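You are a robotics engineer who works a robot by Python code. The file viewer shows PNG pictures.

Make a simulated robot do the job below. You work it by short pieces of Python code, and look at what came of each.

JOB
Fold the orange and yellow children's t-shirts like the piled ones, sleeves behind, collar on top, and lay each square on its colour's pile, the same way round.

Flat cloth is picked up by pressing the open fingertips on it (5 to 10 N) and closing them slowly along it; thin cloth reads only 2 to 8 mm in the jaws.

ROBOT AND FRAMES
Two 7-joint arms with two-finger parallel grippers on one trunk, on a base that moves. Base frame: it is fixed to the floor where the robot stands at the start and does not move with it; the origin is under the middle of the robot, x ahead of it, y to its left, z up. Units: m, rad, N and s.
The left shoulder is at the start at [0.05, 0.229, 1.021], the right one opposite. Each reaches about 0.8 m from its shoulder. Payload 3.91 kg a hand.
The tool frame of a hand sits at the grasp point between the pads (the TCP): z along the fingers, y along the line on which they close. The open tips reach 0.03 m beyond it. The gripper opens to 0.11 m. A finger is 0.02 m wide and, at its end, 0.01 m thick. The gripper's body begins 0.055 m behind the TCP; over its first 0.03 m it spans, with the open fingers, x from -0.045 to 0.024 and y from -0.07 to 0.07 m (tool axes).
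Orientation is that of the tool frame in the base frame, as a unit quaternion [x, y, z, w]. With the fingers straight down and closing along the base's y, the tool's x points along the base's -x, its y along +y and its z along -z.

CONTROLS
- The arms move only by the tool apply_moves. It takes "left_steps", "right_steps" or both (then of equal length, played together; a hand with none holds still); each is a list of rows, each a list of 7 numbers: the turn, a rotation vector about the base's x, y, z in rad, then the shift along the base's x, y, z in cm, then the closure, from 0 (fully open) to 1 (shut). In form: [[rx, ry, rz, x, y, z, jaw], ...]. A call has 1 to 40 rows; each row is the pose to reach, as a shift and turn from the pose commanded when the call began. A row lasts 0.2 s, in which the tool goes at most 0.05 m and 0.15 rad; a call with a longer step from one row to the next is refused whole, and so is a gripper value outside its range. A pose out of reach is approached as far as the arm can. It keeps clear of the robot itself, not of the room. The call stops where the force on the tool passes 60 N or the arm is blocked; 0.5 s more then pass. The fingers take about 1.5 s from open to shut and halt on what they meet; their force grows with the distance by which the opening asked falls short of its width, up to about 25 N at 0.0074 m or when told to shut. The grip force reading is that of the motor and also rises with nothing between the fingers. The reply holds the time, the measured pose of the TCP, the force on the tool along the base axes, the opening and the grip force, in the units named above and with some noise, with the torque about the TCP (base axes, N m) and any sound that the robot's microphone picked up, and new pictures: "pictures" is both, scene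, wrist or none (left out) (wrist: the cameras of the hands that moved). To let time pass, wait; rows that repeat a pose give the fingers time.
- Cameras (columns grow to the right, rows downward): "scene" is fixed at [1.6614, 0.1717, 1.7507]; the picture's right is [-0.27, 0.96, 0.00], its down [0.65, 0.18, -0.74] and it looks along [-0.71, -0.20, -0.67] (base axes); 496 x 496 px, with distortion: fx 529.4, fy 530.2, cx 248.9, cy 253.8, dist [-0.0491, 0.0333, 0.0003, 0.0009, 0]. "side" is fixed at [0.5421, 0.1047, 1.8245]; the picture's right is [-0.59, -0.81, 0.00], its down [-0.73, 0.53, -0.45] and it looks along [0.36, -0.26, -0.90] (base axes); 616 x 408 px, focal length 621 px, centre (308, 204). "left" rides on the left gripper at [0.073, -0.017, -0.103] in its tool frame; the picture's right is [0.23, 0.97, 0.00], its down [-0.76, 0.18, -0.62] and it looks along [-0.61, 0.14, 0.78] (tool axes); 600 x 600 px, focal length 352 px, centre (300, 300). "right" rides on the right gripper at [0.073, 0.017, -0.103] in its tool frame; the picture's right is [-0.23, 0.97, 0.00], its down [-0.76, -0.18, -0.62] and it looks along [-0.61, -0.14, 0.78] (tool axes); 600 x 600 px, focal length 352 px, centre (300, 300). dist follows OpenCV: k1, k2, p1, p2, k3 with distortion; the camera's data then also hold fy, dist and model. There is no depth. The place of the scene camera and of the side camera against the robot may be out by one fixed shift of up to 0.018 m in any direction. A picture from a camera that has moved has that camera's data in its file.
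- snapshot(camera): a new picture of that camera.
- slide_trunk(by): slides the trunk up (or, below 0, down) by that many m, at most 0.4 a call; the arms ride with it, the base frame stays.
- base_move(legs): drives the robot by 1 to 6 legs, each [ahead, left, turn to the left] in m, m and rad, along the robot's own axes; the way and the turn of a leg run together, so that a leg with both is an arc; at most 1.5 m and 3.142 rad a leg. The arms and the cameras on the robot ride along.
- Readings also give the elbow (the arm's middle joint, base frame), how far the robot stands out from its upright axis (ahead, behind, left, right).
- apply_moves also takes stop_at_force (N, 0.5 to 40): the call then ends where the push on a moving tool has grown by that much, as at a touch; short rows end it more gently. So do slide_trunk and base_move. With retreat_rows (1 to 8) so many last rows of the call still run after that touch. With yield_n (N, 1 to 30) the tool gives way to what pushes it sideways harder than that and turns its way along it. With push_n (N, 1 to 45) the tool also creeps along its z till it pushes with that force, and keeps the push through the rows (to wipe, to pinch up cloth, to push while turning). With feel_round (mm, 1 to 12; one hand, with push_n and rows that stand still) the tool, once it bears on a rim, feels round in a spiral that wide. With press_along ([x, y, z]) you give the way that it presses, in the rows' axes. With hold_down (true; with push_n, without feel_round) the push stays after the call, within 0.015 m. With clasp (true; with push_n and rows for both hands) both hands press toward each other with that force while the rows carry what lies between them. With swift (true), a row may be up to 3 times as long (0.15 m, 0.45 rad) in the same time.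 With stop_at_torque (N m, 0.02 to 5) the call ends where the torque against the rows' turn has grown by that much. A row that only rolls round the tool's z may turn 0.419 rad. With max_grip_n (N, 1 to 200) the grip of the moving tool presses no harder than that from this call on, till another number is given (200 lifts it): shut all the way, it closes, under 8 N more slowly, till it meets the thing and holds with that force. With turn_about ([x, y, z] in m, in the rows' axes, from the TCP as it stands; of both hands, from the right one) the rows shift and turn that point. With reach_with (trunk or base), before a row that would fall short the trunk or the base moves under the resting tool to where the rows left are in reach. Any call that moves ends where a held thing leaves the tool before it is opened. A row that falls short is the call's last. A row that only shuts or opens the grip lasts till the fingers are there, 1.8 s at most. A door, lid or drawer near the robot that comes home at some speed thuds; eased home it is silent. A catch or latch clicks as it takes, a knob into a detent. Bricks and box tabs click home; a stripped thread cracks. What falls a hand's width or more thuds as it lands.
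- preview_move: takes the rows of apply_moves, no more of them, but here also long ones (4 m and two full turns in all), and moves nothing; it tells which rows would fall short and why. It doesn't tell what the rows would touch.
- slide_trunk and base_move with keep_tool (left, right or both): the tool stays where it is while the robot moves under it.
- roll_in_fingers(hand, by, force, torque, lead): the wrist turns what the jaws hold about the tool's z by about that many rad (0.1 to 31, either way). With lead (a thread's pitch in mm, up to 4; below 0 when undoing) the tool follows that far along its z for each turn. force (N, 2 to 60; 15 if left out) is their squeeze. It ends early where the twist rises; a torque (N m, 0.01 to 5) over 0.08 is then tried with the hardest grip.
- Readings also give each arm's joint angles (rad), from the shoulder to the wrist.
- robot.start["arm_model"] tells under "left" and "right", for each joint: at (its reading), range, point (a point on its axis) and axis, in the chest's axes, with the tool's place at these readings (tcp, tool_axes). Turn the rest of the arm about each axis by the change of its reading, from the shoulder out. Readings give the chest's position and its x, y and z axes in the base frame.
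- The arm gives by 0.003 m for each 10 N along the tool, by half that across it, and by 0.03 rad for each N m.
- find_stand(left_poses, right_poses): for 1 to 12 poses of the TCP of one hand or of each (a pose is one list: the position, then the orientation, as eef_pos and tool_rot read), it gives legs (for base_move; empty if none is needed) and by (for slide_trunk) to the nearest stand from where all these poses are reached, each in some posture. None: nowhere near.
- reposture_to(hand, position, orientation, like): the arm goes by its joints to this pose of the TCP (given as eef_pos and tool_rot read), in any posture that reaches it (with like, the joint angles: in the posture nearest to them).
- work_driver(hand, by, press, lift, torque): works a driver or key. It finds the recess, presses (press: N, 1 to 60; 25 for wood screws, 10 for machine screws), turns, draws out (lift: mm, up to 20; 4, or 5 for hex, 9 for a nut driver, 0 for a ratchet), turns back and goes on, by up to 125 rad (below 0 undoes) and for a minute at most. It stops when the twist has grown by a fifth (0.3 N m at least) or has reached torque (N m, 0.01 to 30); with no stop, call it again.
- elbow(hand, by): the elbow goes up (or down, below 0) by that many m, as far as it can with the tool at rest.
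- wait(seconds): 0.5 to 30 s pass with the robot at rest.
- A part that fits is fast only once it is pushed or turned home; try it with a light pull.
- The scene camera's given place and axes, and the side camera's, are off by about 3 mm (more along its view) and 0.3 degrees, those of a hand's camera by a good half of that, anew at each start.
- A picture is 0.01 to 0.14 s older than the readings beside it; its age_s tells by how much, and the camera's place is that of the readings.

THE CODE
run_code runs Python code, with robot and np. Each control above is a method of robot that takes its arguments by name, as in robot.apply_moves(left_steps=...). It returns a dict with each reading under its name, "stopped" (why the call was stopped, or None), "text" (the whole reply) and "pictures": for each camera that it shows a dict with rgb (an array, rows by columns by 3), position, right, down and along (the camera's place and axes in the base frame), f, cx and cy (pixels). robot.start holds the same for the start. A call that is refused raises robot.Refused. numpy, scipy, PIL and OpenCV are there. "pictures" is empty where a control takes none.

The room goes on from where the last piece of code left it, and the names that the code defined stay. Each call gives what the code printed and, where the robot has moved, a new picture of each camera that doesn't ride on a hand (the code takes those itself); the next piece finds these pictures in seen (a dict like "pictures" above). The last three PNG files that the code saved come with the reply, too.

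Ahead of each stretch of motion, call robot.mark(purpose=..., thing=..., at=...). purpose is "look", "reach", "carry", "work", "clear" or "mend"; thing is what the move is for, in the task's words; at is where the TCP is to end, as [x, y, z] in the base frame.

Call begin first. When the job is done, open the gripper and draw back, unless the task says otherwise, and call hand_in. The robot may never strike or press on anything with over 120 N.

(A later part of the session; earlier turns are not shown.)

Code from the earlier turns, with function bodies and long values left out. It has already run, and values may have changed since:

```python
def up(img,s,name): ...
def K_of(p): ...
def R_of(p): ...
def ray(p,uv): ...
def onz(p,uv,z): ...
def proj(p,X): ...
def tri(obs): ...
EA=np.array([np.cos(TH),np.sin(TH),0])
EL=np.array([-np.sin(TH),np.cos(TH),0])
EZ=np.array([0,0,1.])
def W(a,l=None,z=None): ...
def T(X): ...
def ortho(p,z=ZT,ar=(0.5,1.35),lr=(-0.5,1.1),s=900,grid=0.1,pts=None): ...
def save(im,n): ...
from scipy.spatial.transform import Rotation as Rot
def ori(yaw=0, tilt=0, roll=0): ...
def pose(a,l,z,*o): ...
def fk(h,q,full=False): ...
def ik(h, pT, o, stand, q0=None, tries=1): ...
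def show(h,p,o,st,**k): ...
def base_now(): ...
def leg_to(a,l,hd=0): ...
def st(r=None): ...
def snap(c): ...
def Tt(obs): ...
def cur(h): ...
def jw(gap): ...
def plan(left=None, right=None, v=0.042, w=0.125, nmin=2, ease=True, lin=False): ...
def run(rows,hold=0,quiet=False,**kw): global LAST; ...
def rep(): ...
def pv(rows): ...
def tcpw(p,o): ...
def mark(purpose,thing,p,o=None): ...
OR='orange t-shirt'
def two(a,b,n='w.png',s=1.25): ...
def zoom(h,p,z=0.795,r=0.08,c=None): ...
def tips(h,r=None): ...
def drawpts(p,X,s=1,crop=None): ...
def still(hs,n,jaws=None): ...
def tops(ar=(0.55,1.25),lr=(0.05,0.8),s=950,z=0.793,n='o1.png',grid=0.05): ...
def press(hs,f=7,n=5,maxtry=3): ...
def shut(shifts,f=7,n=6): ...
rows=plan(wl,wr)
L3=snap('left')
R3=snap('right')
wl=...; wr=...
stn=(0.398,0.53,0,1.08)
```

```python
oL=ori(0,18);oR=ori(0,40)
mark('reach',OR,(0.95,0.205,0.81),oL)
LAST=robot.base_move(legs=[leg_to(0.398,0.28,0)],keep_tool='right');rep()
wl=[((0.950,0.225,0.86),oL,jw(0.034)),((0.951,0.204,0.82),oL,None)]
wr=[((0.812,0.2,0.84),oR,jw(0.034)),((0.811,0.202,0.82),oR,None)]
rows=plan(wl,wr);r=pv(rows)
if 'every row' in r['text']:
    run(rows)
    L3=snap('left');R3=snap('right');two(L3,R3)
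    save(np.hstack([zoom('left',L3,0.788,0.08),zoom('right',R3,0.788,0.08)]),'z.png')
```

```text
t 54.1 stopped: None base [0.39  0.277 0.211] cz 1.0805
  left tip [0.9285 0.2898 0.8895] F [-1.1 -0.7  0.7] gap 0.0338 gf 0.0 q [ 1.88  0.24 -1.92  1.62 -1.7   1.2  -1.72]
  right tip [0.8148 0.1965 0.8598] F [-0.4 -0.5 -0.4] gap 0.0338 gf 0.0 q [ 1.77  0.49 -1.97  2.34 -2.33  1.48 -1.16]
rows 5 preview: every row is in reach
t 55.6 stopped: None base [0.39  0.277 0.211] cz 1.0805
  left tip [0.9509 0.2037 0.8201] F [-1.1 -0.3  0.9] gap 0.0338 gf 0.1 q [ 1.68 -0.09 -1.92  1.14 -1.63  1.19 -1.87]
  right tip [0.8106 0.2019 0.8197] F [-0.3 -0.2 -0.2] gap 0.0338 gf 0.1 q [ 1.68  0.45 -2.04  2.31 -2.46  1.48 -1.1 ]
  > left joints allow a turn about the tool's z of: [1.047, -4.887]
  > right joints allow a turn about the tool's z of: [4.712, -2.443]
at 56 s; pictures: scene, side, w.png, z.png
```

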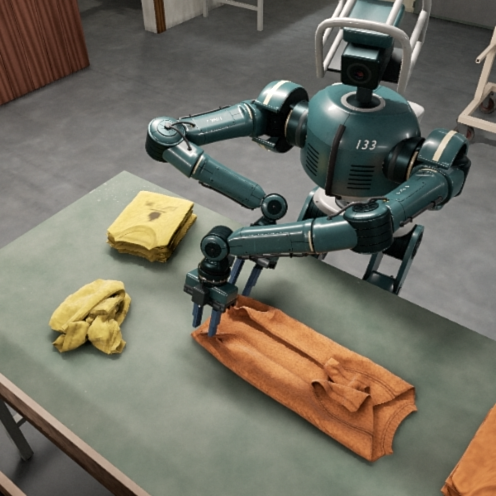

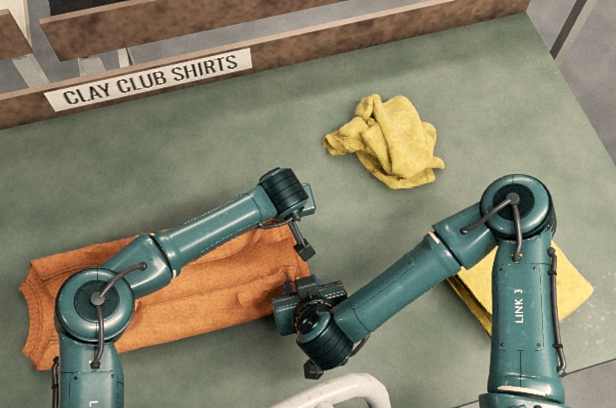

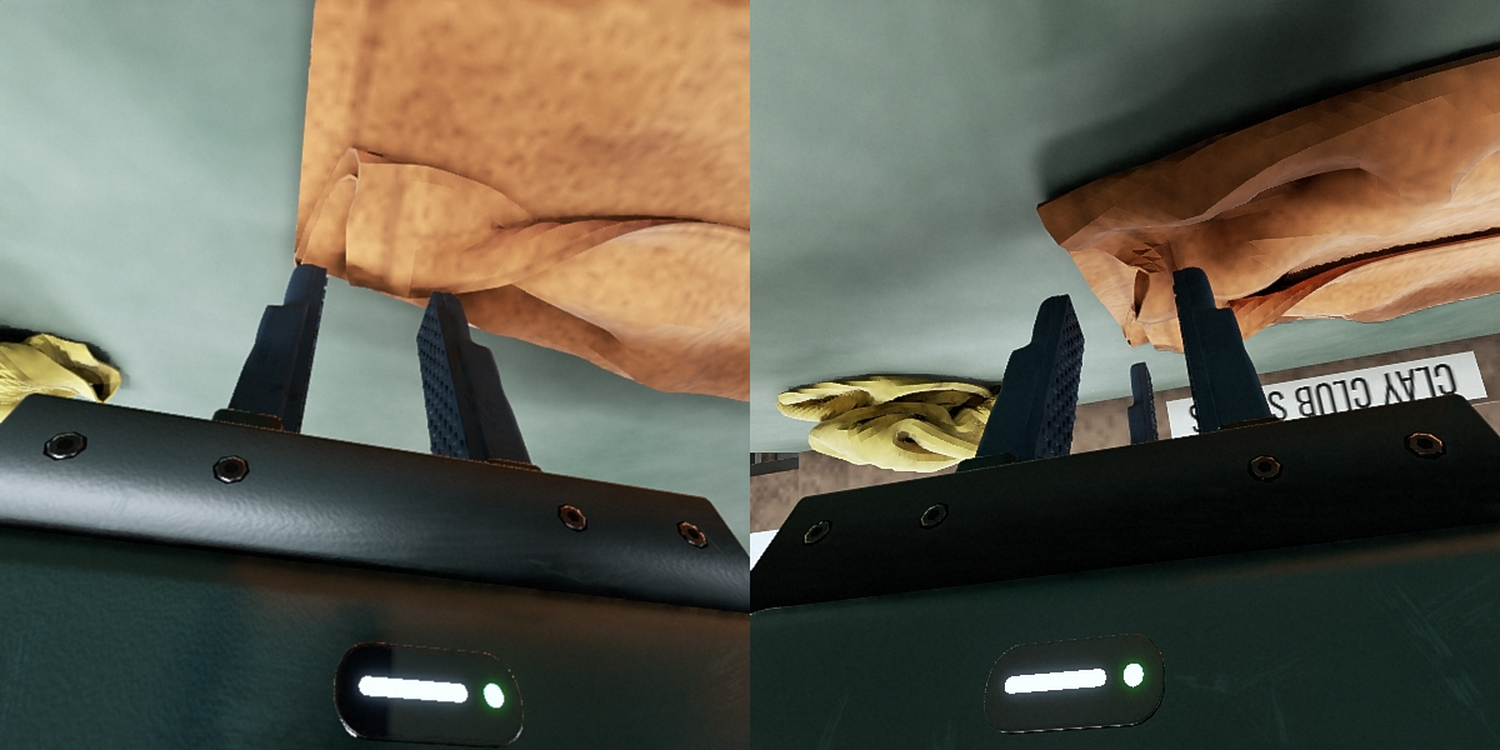

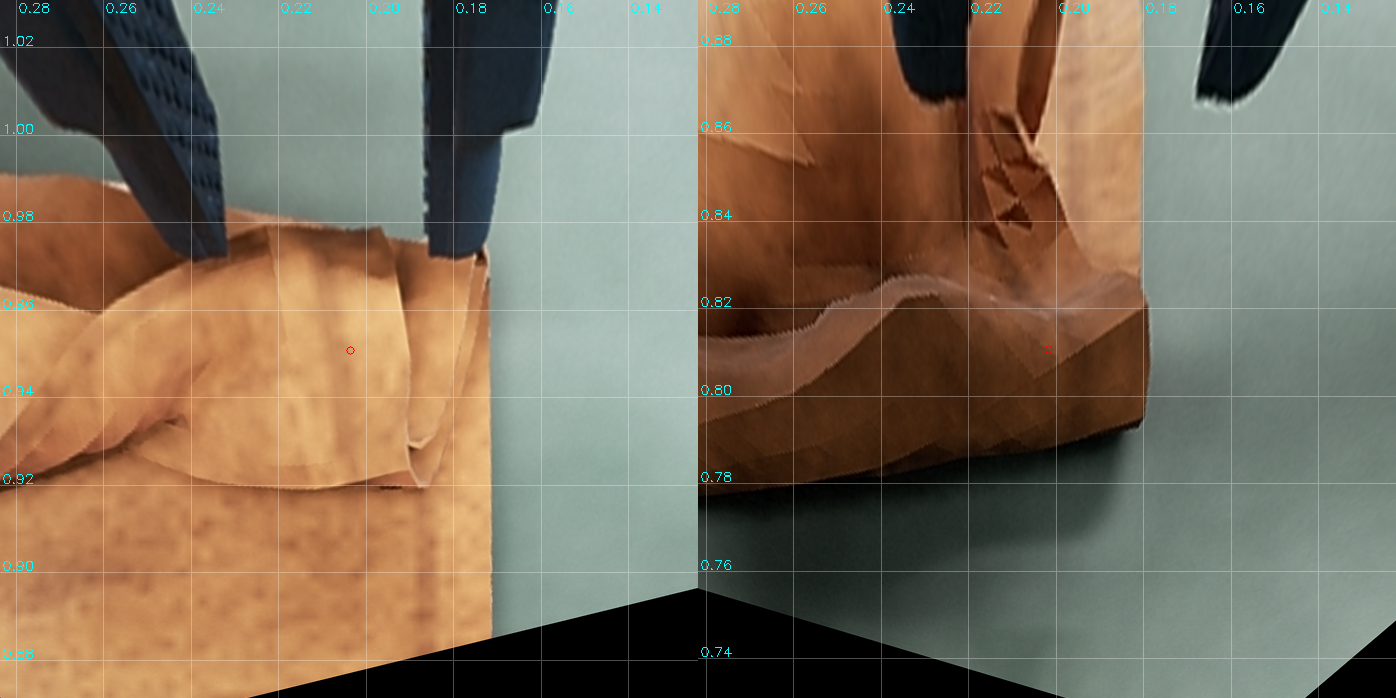

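```python
run(plan(left=[((0.957,0.199,0.794),oL,None)],right=[((0.815,0.208,0.794),oR,None)],v=0.02),quiet=True)
ok=press(['left','right']);rep()
if ok: shut({'left':(0,0.012,0),'right':(0,0.012,0)})
L3=snap('left');R3=snap('right');two(L3,R3);tops()
```

```text
t 57.9 stopped: None base [0.39  0.277 0.211] cz 1.0808
  left tip [0.9569 0.1991 0.7916] F [-1.5 -0.5  5.2] gap 0.0338 gf 0.2 q [ 1.61 -0.12 -1.94  1.08 -1.66  1.14 -1.89]
  right tip [0.815  0.2083 0.7876] F [-1.8 -0.   8.1] gap 0.0338 gf 0.2 q [ 1.6   0.41 -2.08  2.23 -2.53  1.44 -1.08]
  > left_mean force: [-1.6, 0.03, 3.47]
  > right_mean force: [-0.8, 0.06, 2.43]
  > left joints allow a turn about the tool's z of: [1.047, -4.887]
  > right joints allow a turn about the tool's z of: [4.538, -2.443]
t 60.1 stopped: None base [0.39  0.277 0.211] cz 1.0806
  left tip [0.9566 0.2097 0.7913] F [-0.8 -2.   6.2] gap 0.0071 gf 3.9 q [ 1.62 -0.08 -1.95  1.12 -1.67  1.13 -1.87]
  right tip [0.8152 0.2198 0.7873] F [-0.9 -2.1  7. ] gap 0.0021 gf 24.9 q [ 1.59  0.37 -2.07  2.21 -2.52  1.46 -1.07]
  > left_mean force: [-1.16, -1.84, 6.97]
  > right_mean force: [-1.41, -1.68, 6.74]
  > left joints allow a turn about the tool's z of: [1.047, -4.887]
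  > right joints allow a turn about the tool's z of: [4.538, -2.443]
at 60 s; pictures: scene, side, w.png, o1.png
```

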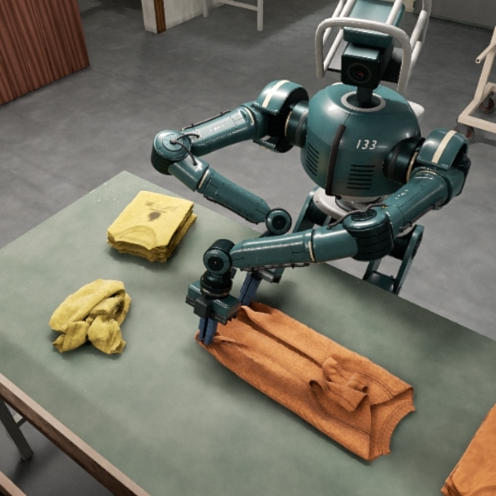

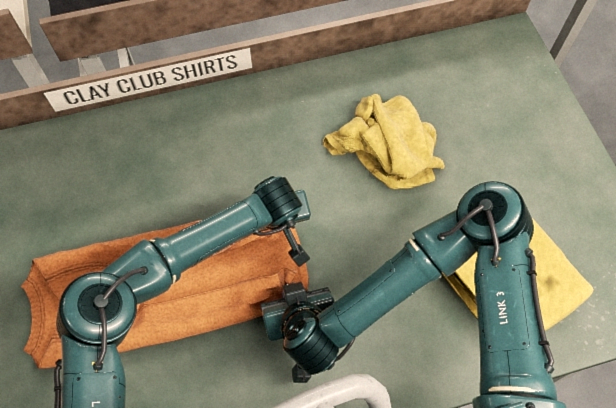

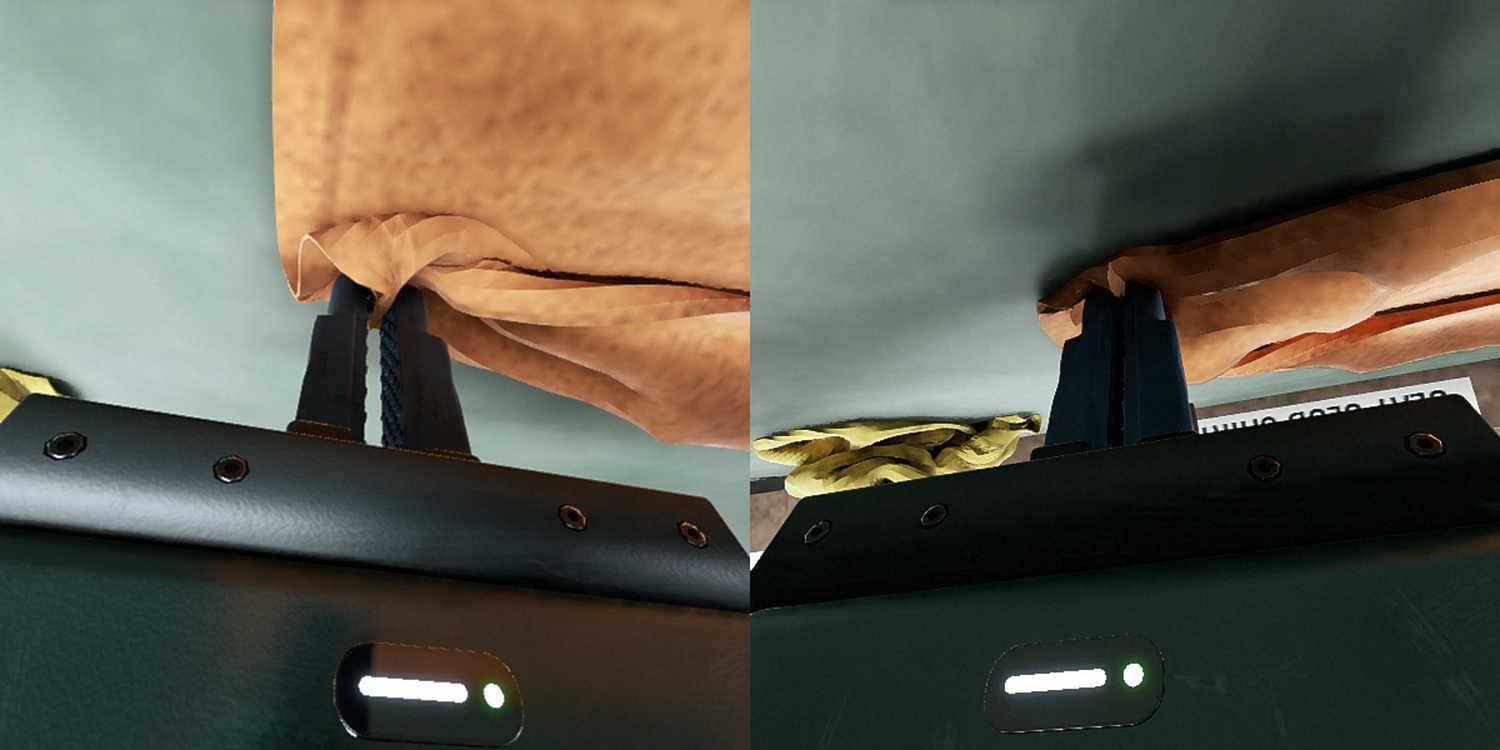

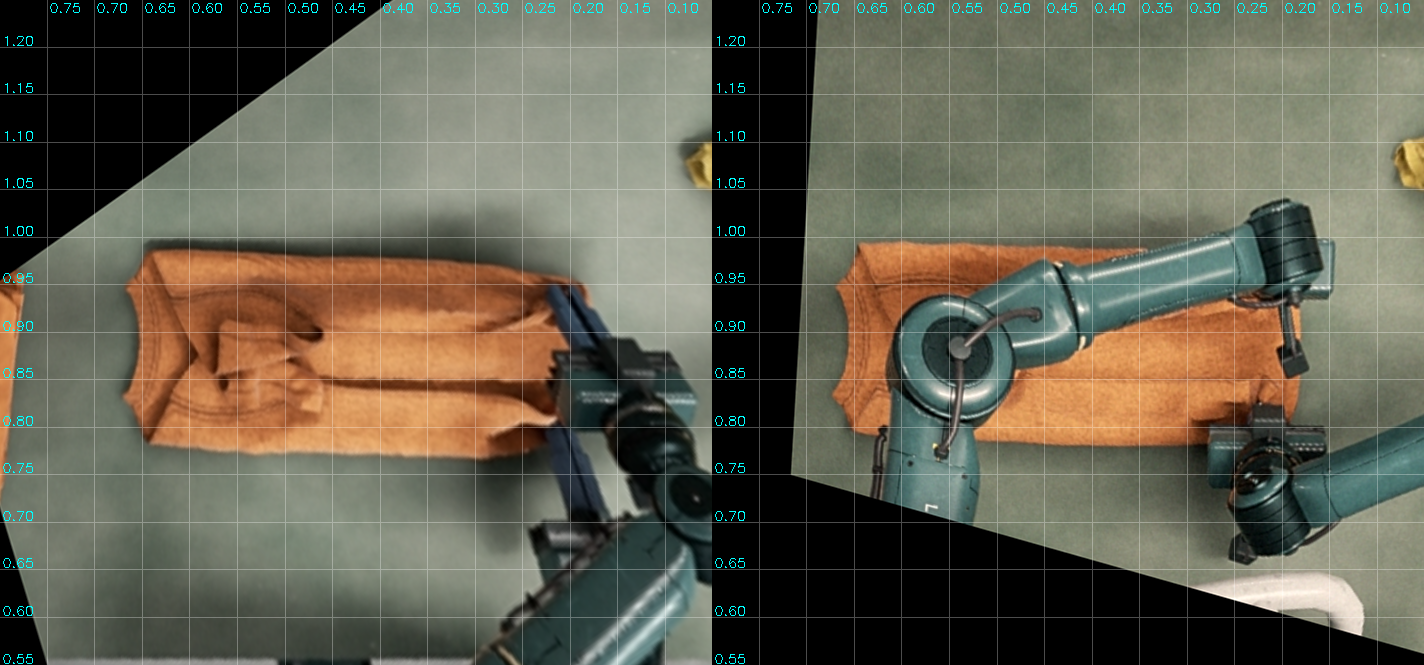

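```python
rep()
mark('work',OR,(0.957,0.60,0.83),oL)
wl=[((0.957,0.228,0.835),oL,1),((0.958,0.300,0.915),oL,1)]
wr=[((0.815,0.238,0.833),oR,1),((0.817,0.310,0.915),ori(0,36),1)]
rows=plan(wl,wr,v=0.028);r=pv(rows)
if 'every row' in r['text']:
    run(rows)
    L3=snap('left');R3=snap('right');two(L3,R3);tops()
```

```text
t 60.1 stopped: None base [0.39  0.277 0.211] cz 1.0806
  left tip [0.9566 0.2097 0.7913] F [-0.8 -2.   6.2] gap 0.0071 gf 3.9 q [ 1.62 -0.08 -1.95  1.12 -1.67  1.13 -1.87]
  right tip [0.8152 0.2198 0.7873] F [-0.9 -2.1  7. ] gap 0.0021 gf 24.9 q [ 1.59  0.37 -2.07  2.21 -2.52  1.46 -1.07]
  > left_mean force: [-1.16, -1.84, 6.97]
  > right_mean force: [-1.41, -1.68, 6.74]
  > left joints allow a turn about the tool's z of: [1.047, -4.887]
  > right joints allow a turn about the tool's z of: [4.538, -2.443]
rows 8 preview: every row is in reach
t 62.2 stopped: None base [0.39  0.277 0.211] cz 1.0804
  left tip [0.9582 0.3011 0.9118] F [-1.  -0.9  0.2] gap 0.0032 gf 25.0 q [ 1.85  0.23 -1.84  1.4  -1.56  1.29 -1.97]
  right tip [0.8166 0.3101 0.9117] F [-0.4 -0.4 -0.4] gap 0.0021 gf 25.2 q [ 1.79  0.16 -1.72  2.04 -2.02  1.57 -1.24]
  > left joints allow a turn about the tool's z of: [0.873, -4.887]
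  > right joints allow a turn about the tool's z of: [4.538, -1.92]
at 64 s; pictures: scene, side, w.png, o1.png
```

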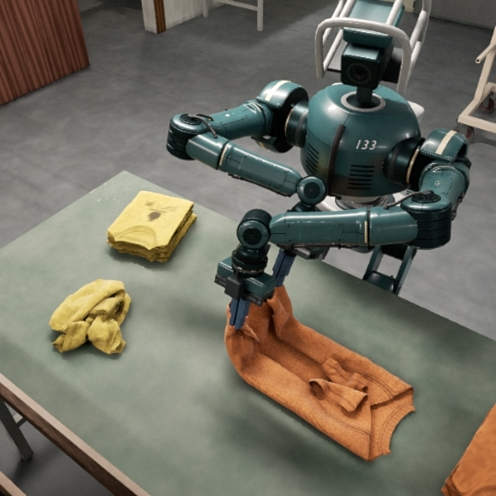

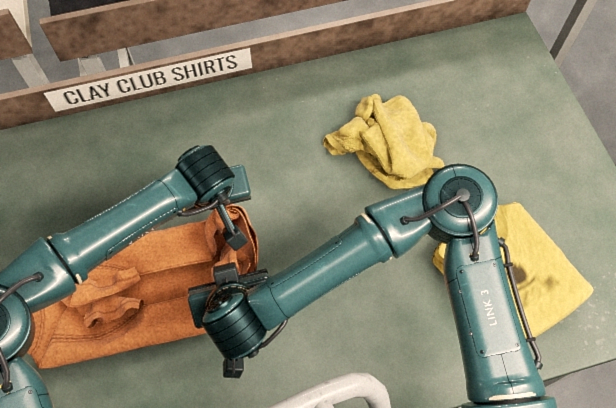

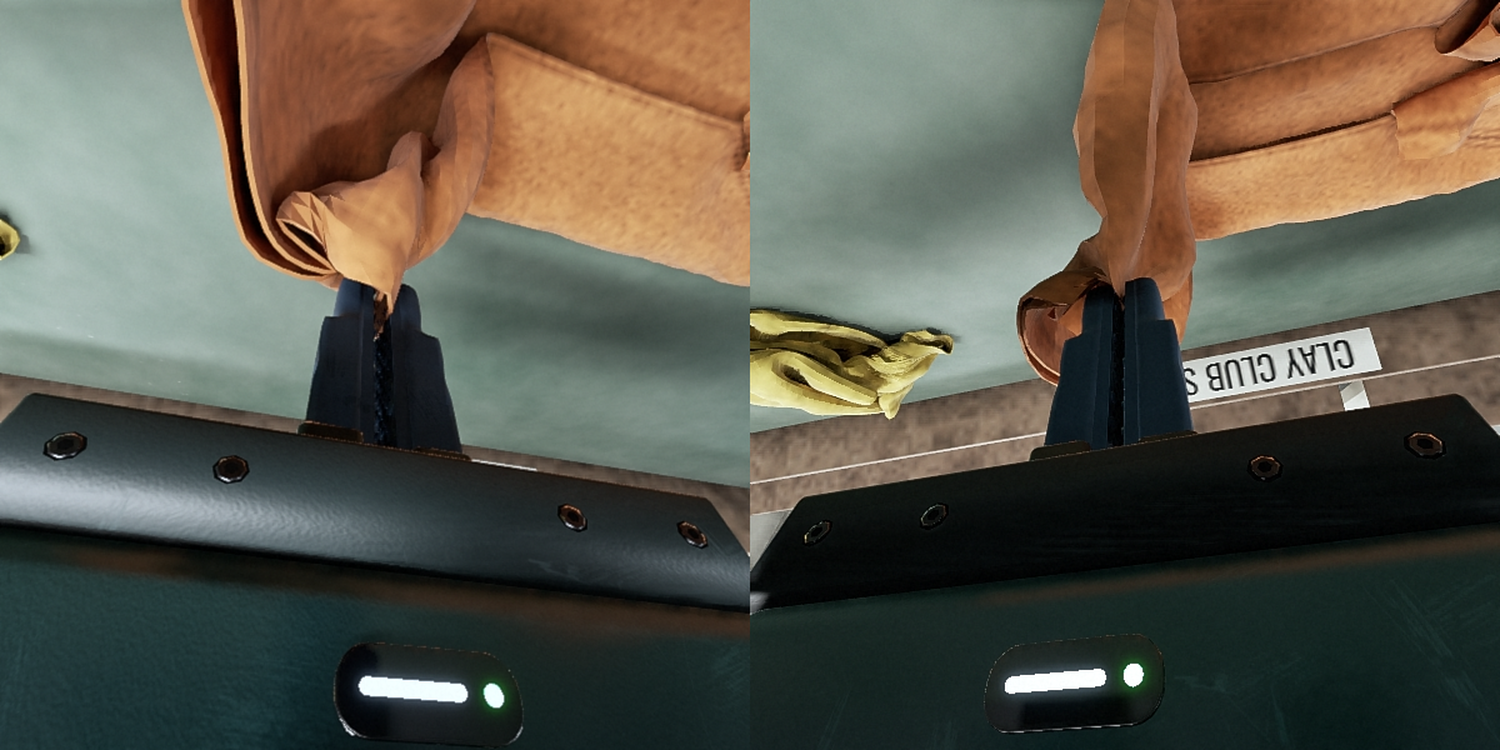

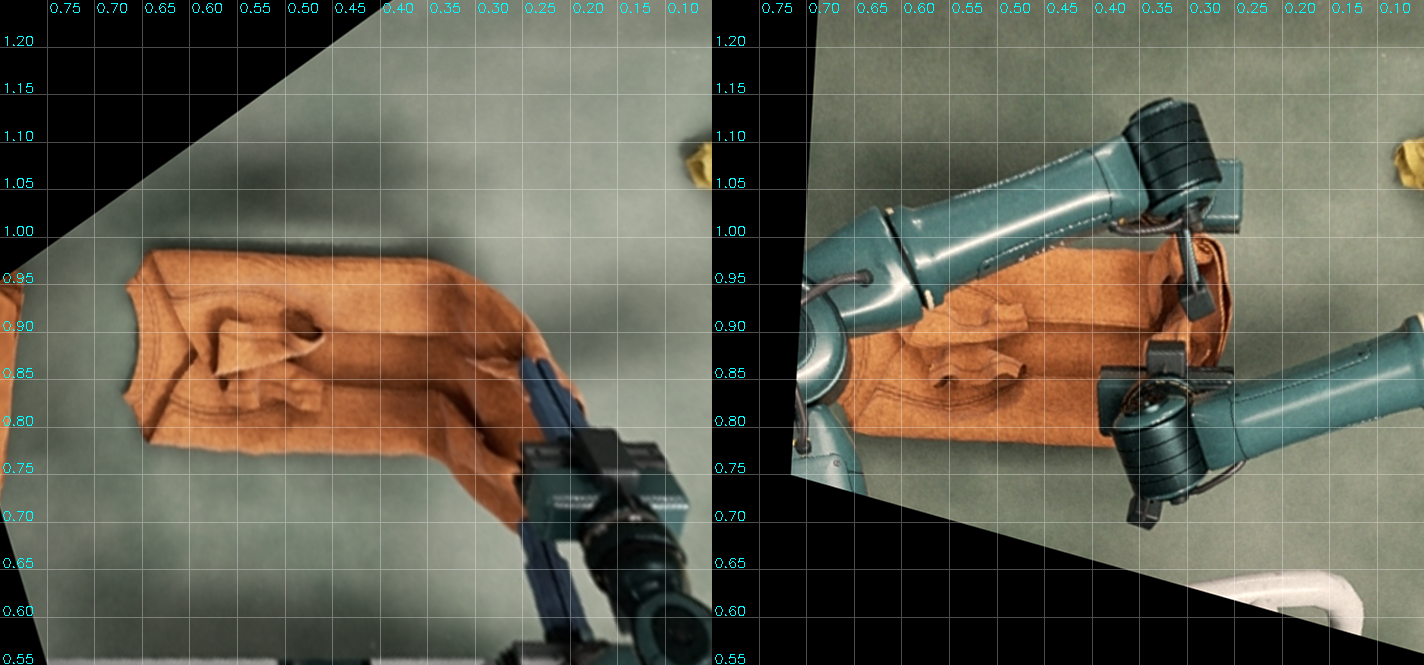

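```python
LAST=robot.base_move(legs=[leg_to(0.393,0.50,0)]);rep()
L3=snap('left');R3=snap('right');two(L3,R3);tops()
```

```text
t 70.7 stopped: None base [ 0.4    0.496 -0.075] cz 1.0807
  left tip [0.9613 0.5182 0.9112] F [-1.5 -1.   0.7] gap 0.0032 gf 24.7 q [ 1.85  0.23 -1.84  1.4  -1.56  1.29 -1.97]
  right tip [0.8199 0.5279 0.9117] F [-0.4 -0.5 -0.4] gap 0.0021 gf 25.2 q [ 1.79  0.16 -1.71  2.03 -2.01  1.57 -1.24]
at 71 s; pictures: scene, side, w.png, o1.png
```

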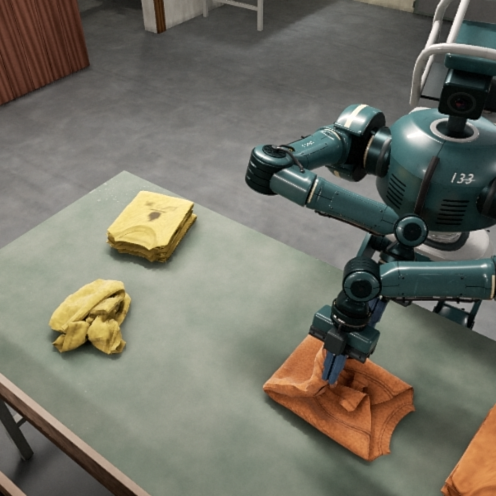

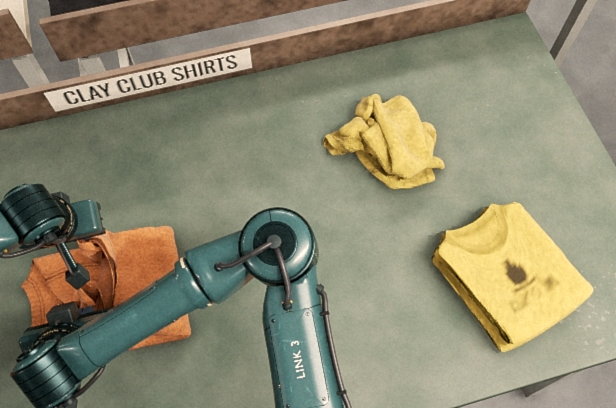

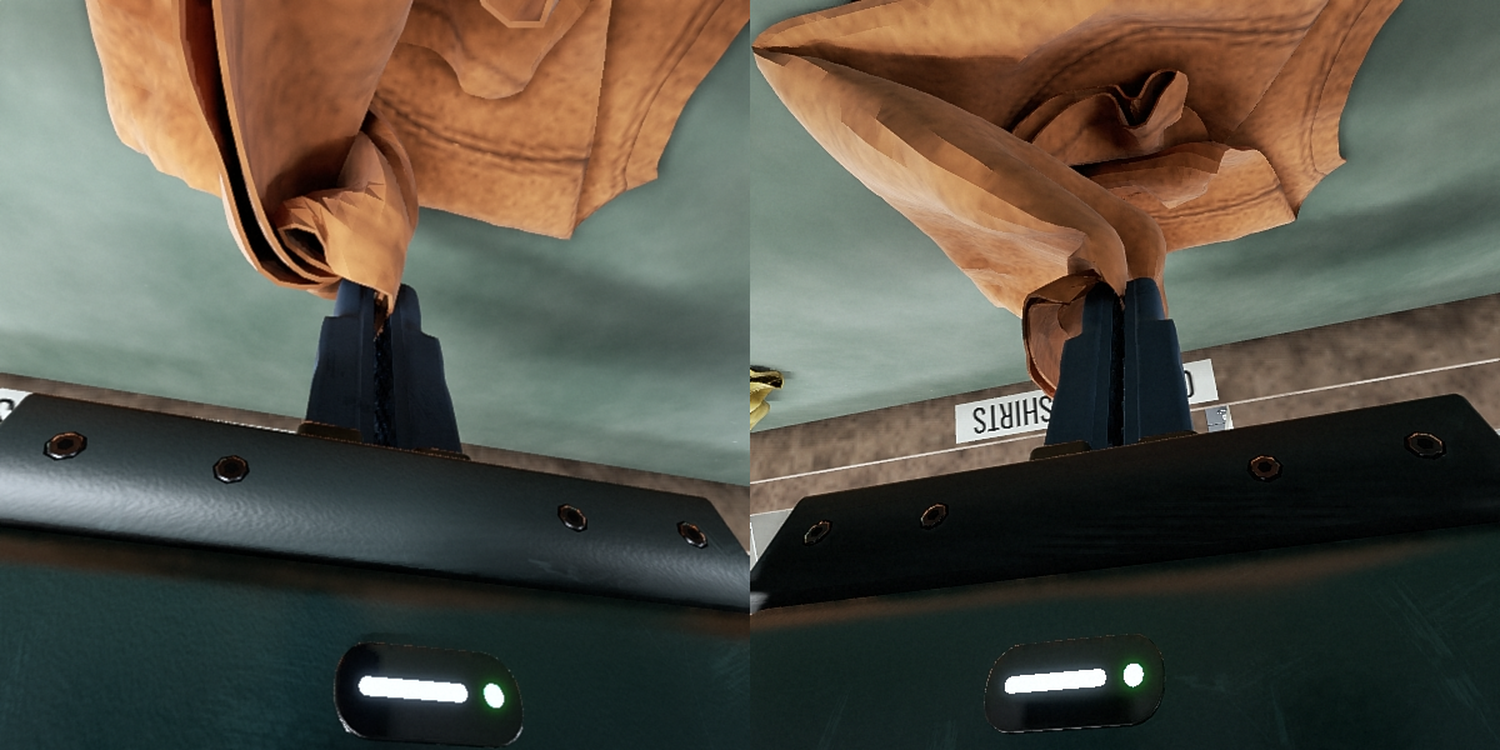

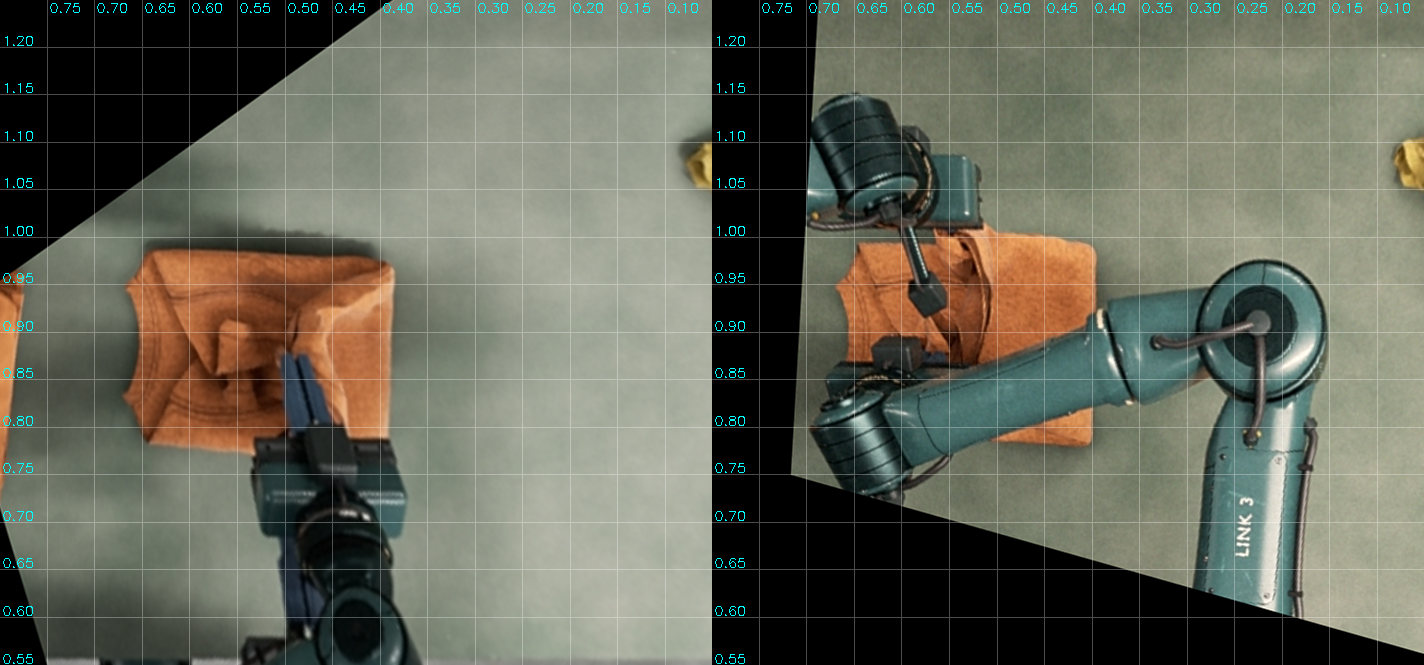

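```python
def ra(d): return Rot.from_rotvec(EA*np.radians(d))
def rl(d): return Rot.from_rotvec(EL*np.radians(d))
def rz(d): return Rot.from_rotvec(EZ*np.radians(d))
for rr,tr in [(30,34),(22,32),(15,32),(8,32)]:
    wl=[((0.963,0.575,0.875),ra(-18)*ori(0,14),1),((0.965,0.612,0.822),ra(-35)*ori(0,12),1)]
    wr=[((0.821,0.583,0.875),ra(-rr/2)*ori(0,tr),1),((0.822,0.620,0.822),ra(-rr)*ori(0,tr),1)]
    rows=plan(wl,wr,v=0.025);r=pv(rows)
    if 'every row' in r['text']:
        print(rr);run(rows);break
L3=snap('left');R3=snap('right');two(L3,R3);tops()
```

```text
rows 8 preview: every row is in reach
30
t 73.7 stopped: None base [ 0.4    0.497 -0.075] cz 1.081
  left tip [0.9644 0.6118 0.8218] F [-0.5 -0.6  0.1] gap 0.0029 gf 24.8 q [ 1.46  0.75 -1.66  1.49 -1.27  0.84 -2.49]
  right tip [0.8222 0.6191 0.8221] F [-0.2 -0.4 -0.2] gap 0.0021 gf 25.0 q [ 1.3  -0.41 -1.67  1.26 -2.4   2.01 -1.74]
  > left joints allow a turn about the tool's z of: [0.524, -6.109]
  > right joints allow a turn about the tool's z of: [0.0, 0.0]
at 76 s; pictures: scene, side, w.png, o1.png
```

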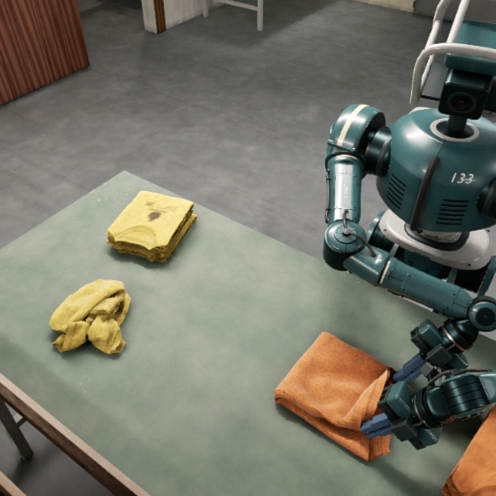

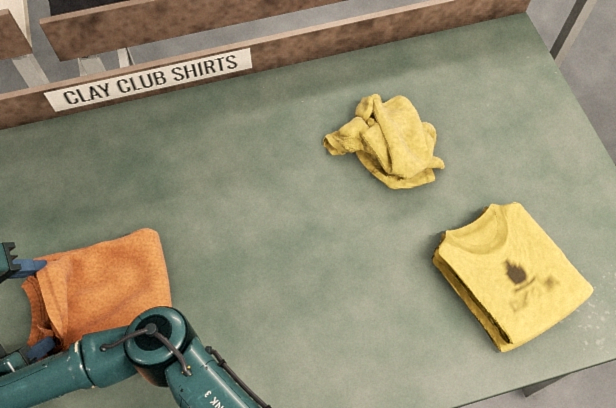

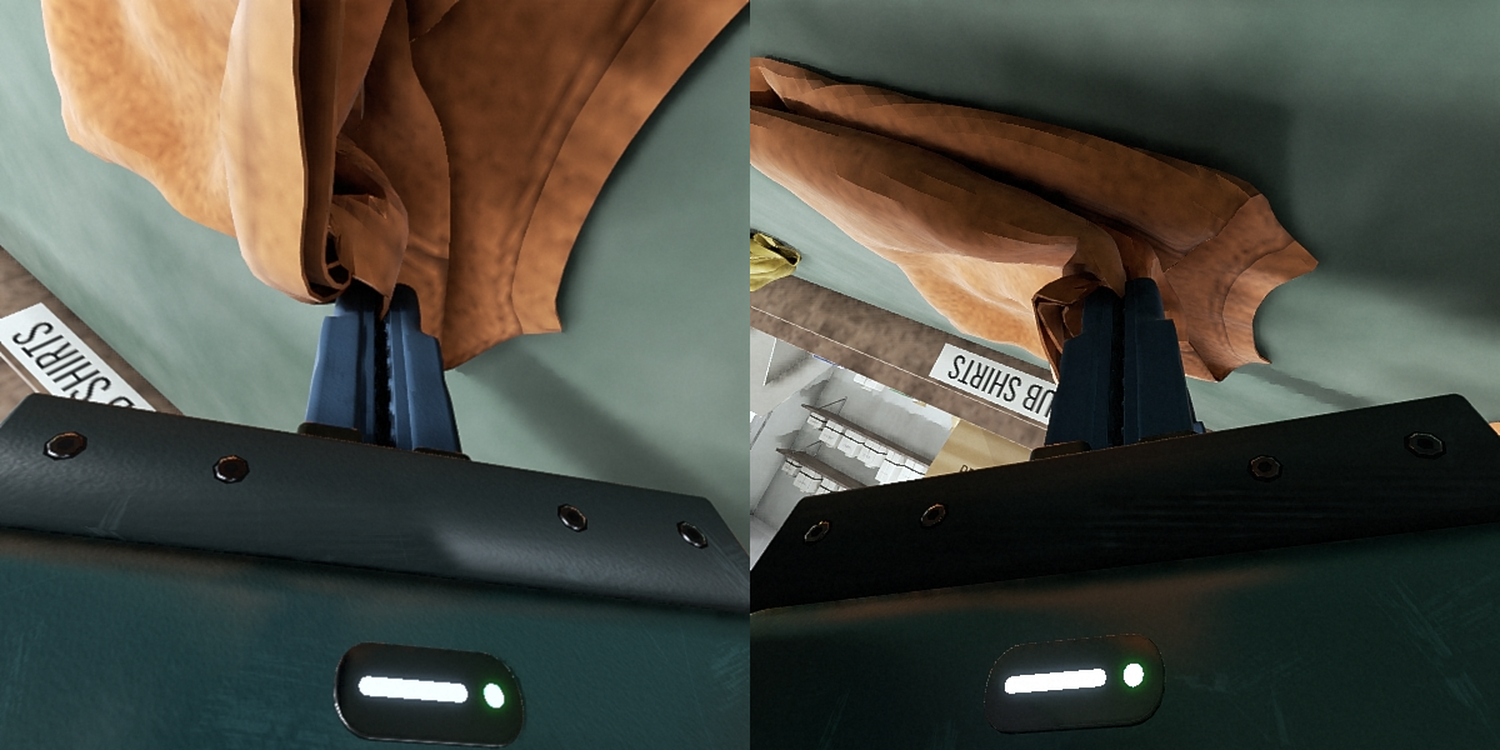

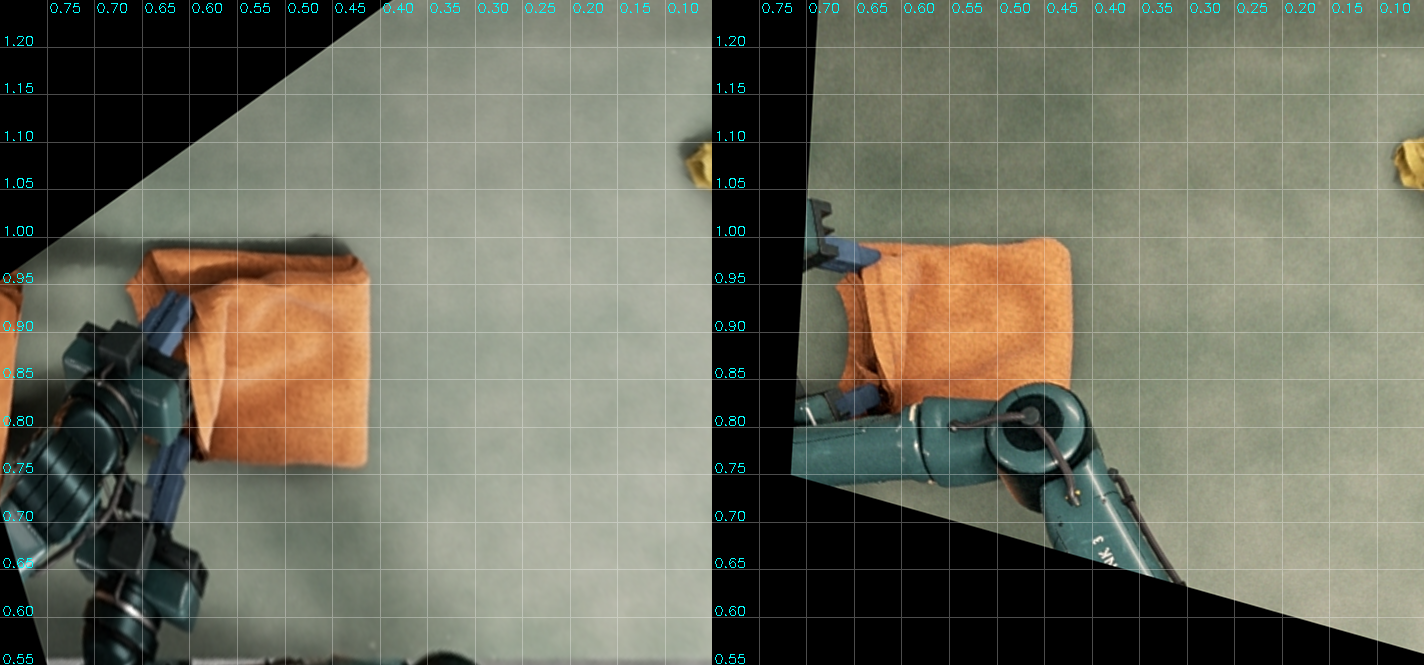

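```python
mark('clear',OR,(0.96,0.63,0.87))
run(still(['left','right'],1,[jw(0.03)]),quiet=True)
oL=ra(14)*ori(0,14);oR=ra(14)*ori(0,24)
mark('reach',OR,(0.968,0.43,0.84),oL)
wl=[((0.964,0.637,0.850),ra(-33)*ori(0,12),None),((0.964,0.58,0.905),ra(-15)*ori(0,13),jw(0.04)),((0.968,0.45,0.875),ra(8)*ori(0,14),None),((0.968,0.428,0.835),oL,None)]
wr=[((0.822,0.636,0.850),ra(-22)*ori(0,32),None),((0.818,0.58,0.905),ra(-8)*ori(0,28),jw(0.04)),((0.810,0.455,0.875),ra(10)*ori(0,25),None),((0.808,0.433,0.835),oR,None)]
rows=plan(wl,wr);r=pv(rows)
if 'every row' in r['text']:
    run(rows)
    L3=snap('left');R3=snap('right');two(L3,R3);tops()
    save(np.hstack([zoom('left',L3,0.792,0.08),zoom('right',R3,0.792,0.08)]),'z.png')
```

```text
rows 10 preview: right hand would fall short: row 1 (row 1: joint 2, 6 at its end (1 is at the shoulder); short by 0.01 m and 0.035 rad; another posture of the arm reaches the last pose; with reach_with the robot looks for a place from which the rows are in reach)
at 77 s; pictures: scene, side
```

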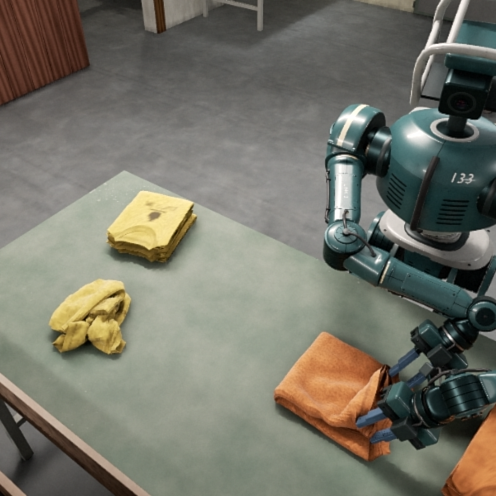

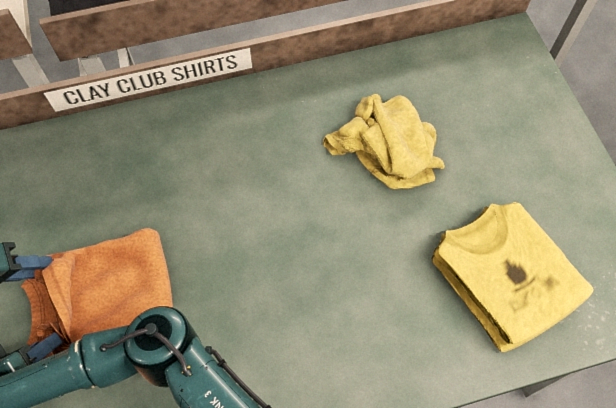

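```python
wr=[((0.822,0.630,0.850),ra(-15)*ori(0,32),None),((0.818,0.58,0.905),ra(-4)*ori(0,28),jw(0.04)),((0.810,0.455,0.875),ra(10)*ori(0,25),None),((0.808,0.433,0.835),oR,None)]
rows=plan(wl,wr);r=pv(rows)
if 'every row' in r['text']:
    run(rows)
    L3=snap('left');R3=snap('right');two(L3,R3);tops()
    save(np.hstack([zoom('left',L3,0.792,0.08),zoom('right',R3,0.792,0.08)]),'z.png')
```

```text
rows 11 preview: every row is in reach
t 79.8 stopped: None base [ 0.4    0.497 -0.075] cz 1.0832
  left tip [0.9687 0.4286 0.8351] F [-0.8 -0.2  0.7] gap 0.0393 gf 0.0 q [ 1.64 -0.31 -1.94  0.73 -1.57  1.45 -2.12]
  right tip [0.8077 0.4344 0.8347] F [-0.2 -0.2 -0.2] gap 0.0399 gf 0.1 q [ 1.38  0.68 -1.57  2.26 -2.2   1.35 -1.47]
  > left joints allow a turn about the tool's z of: [0.873, -5.061]
  > right joints allow a turn about the tool's z of: [5.236, -2.269]
at 80 s; pictures: scene, side, w.png, o1.png, z.png
```

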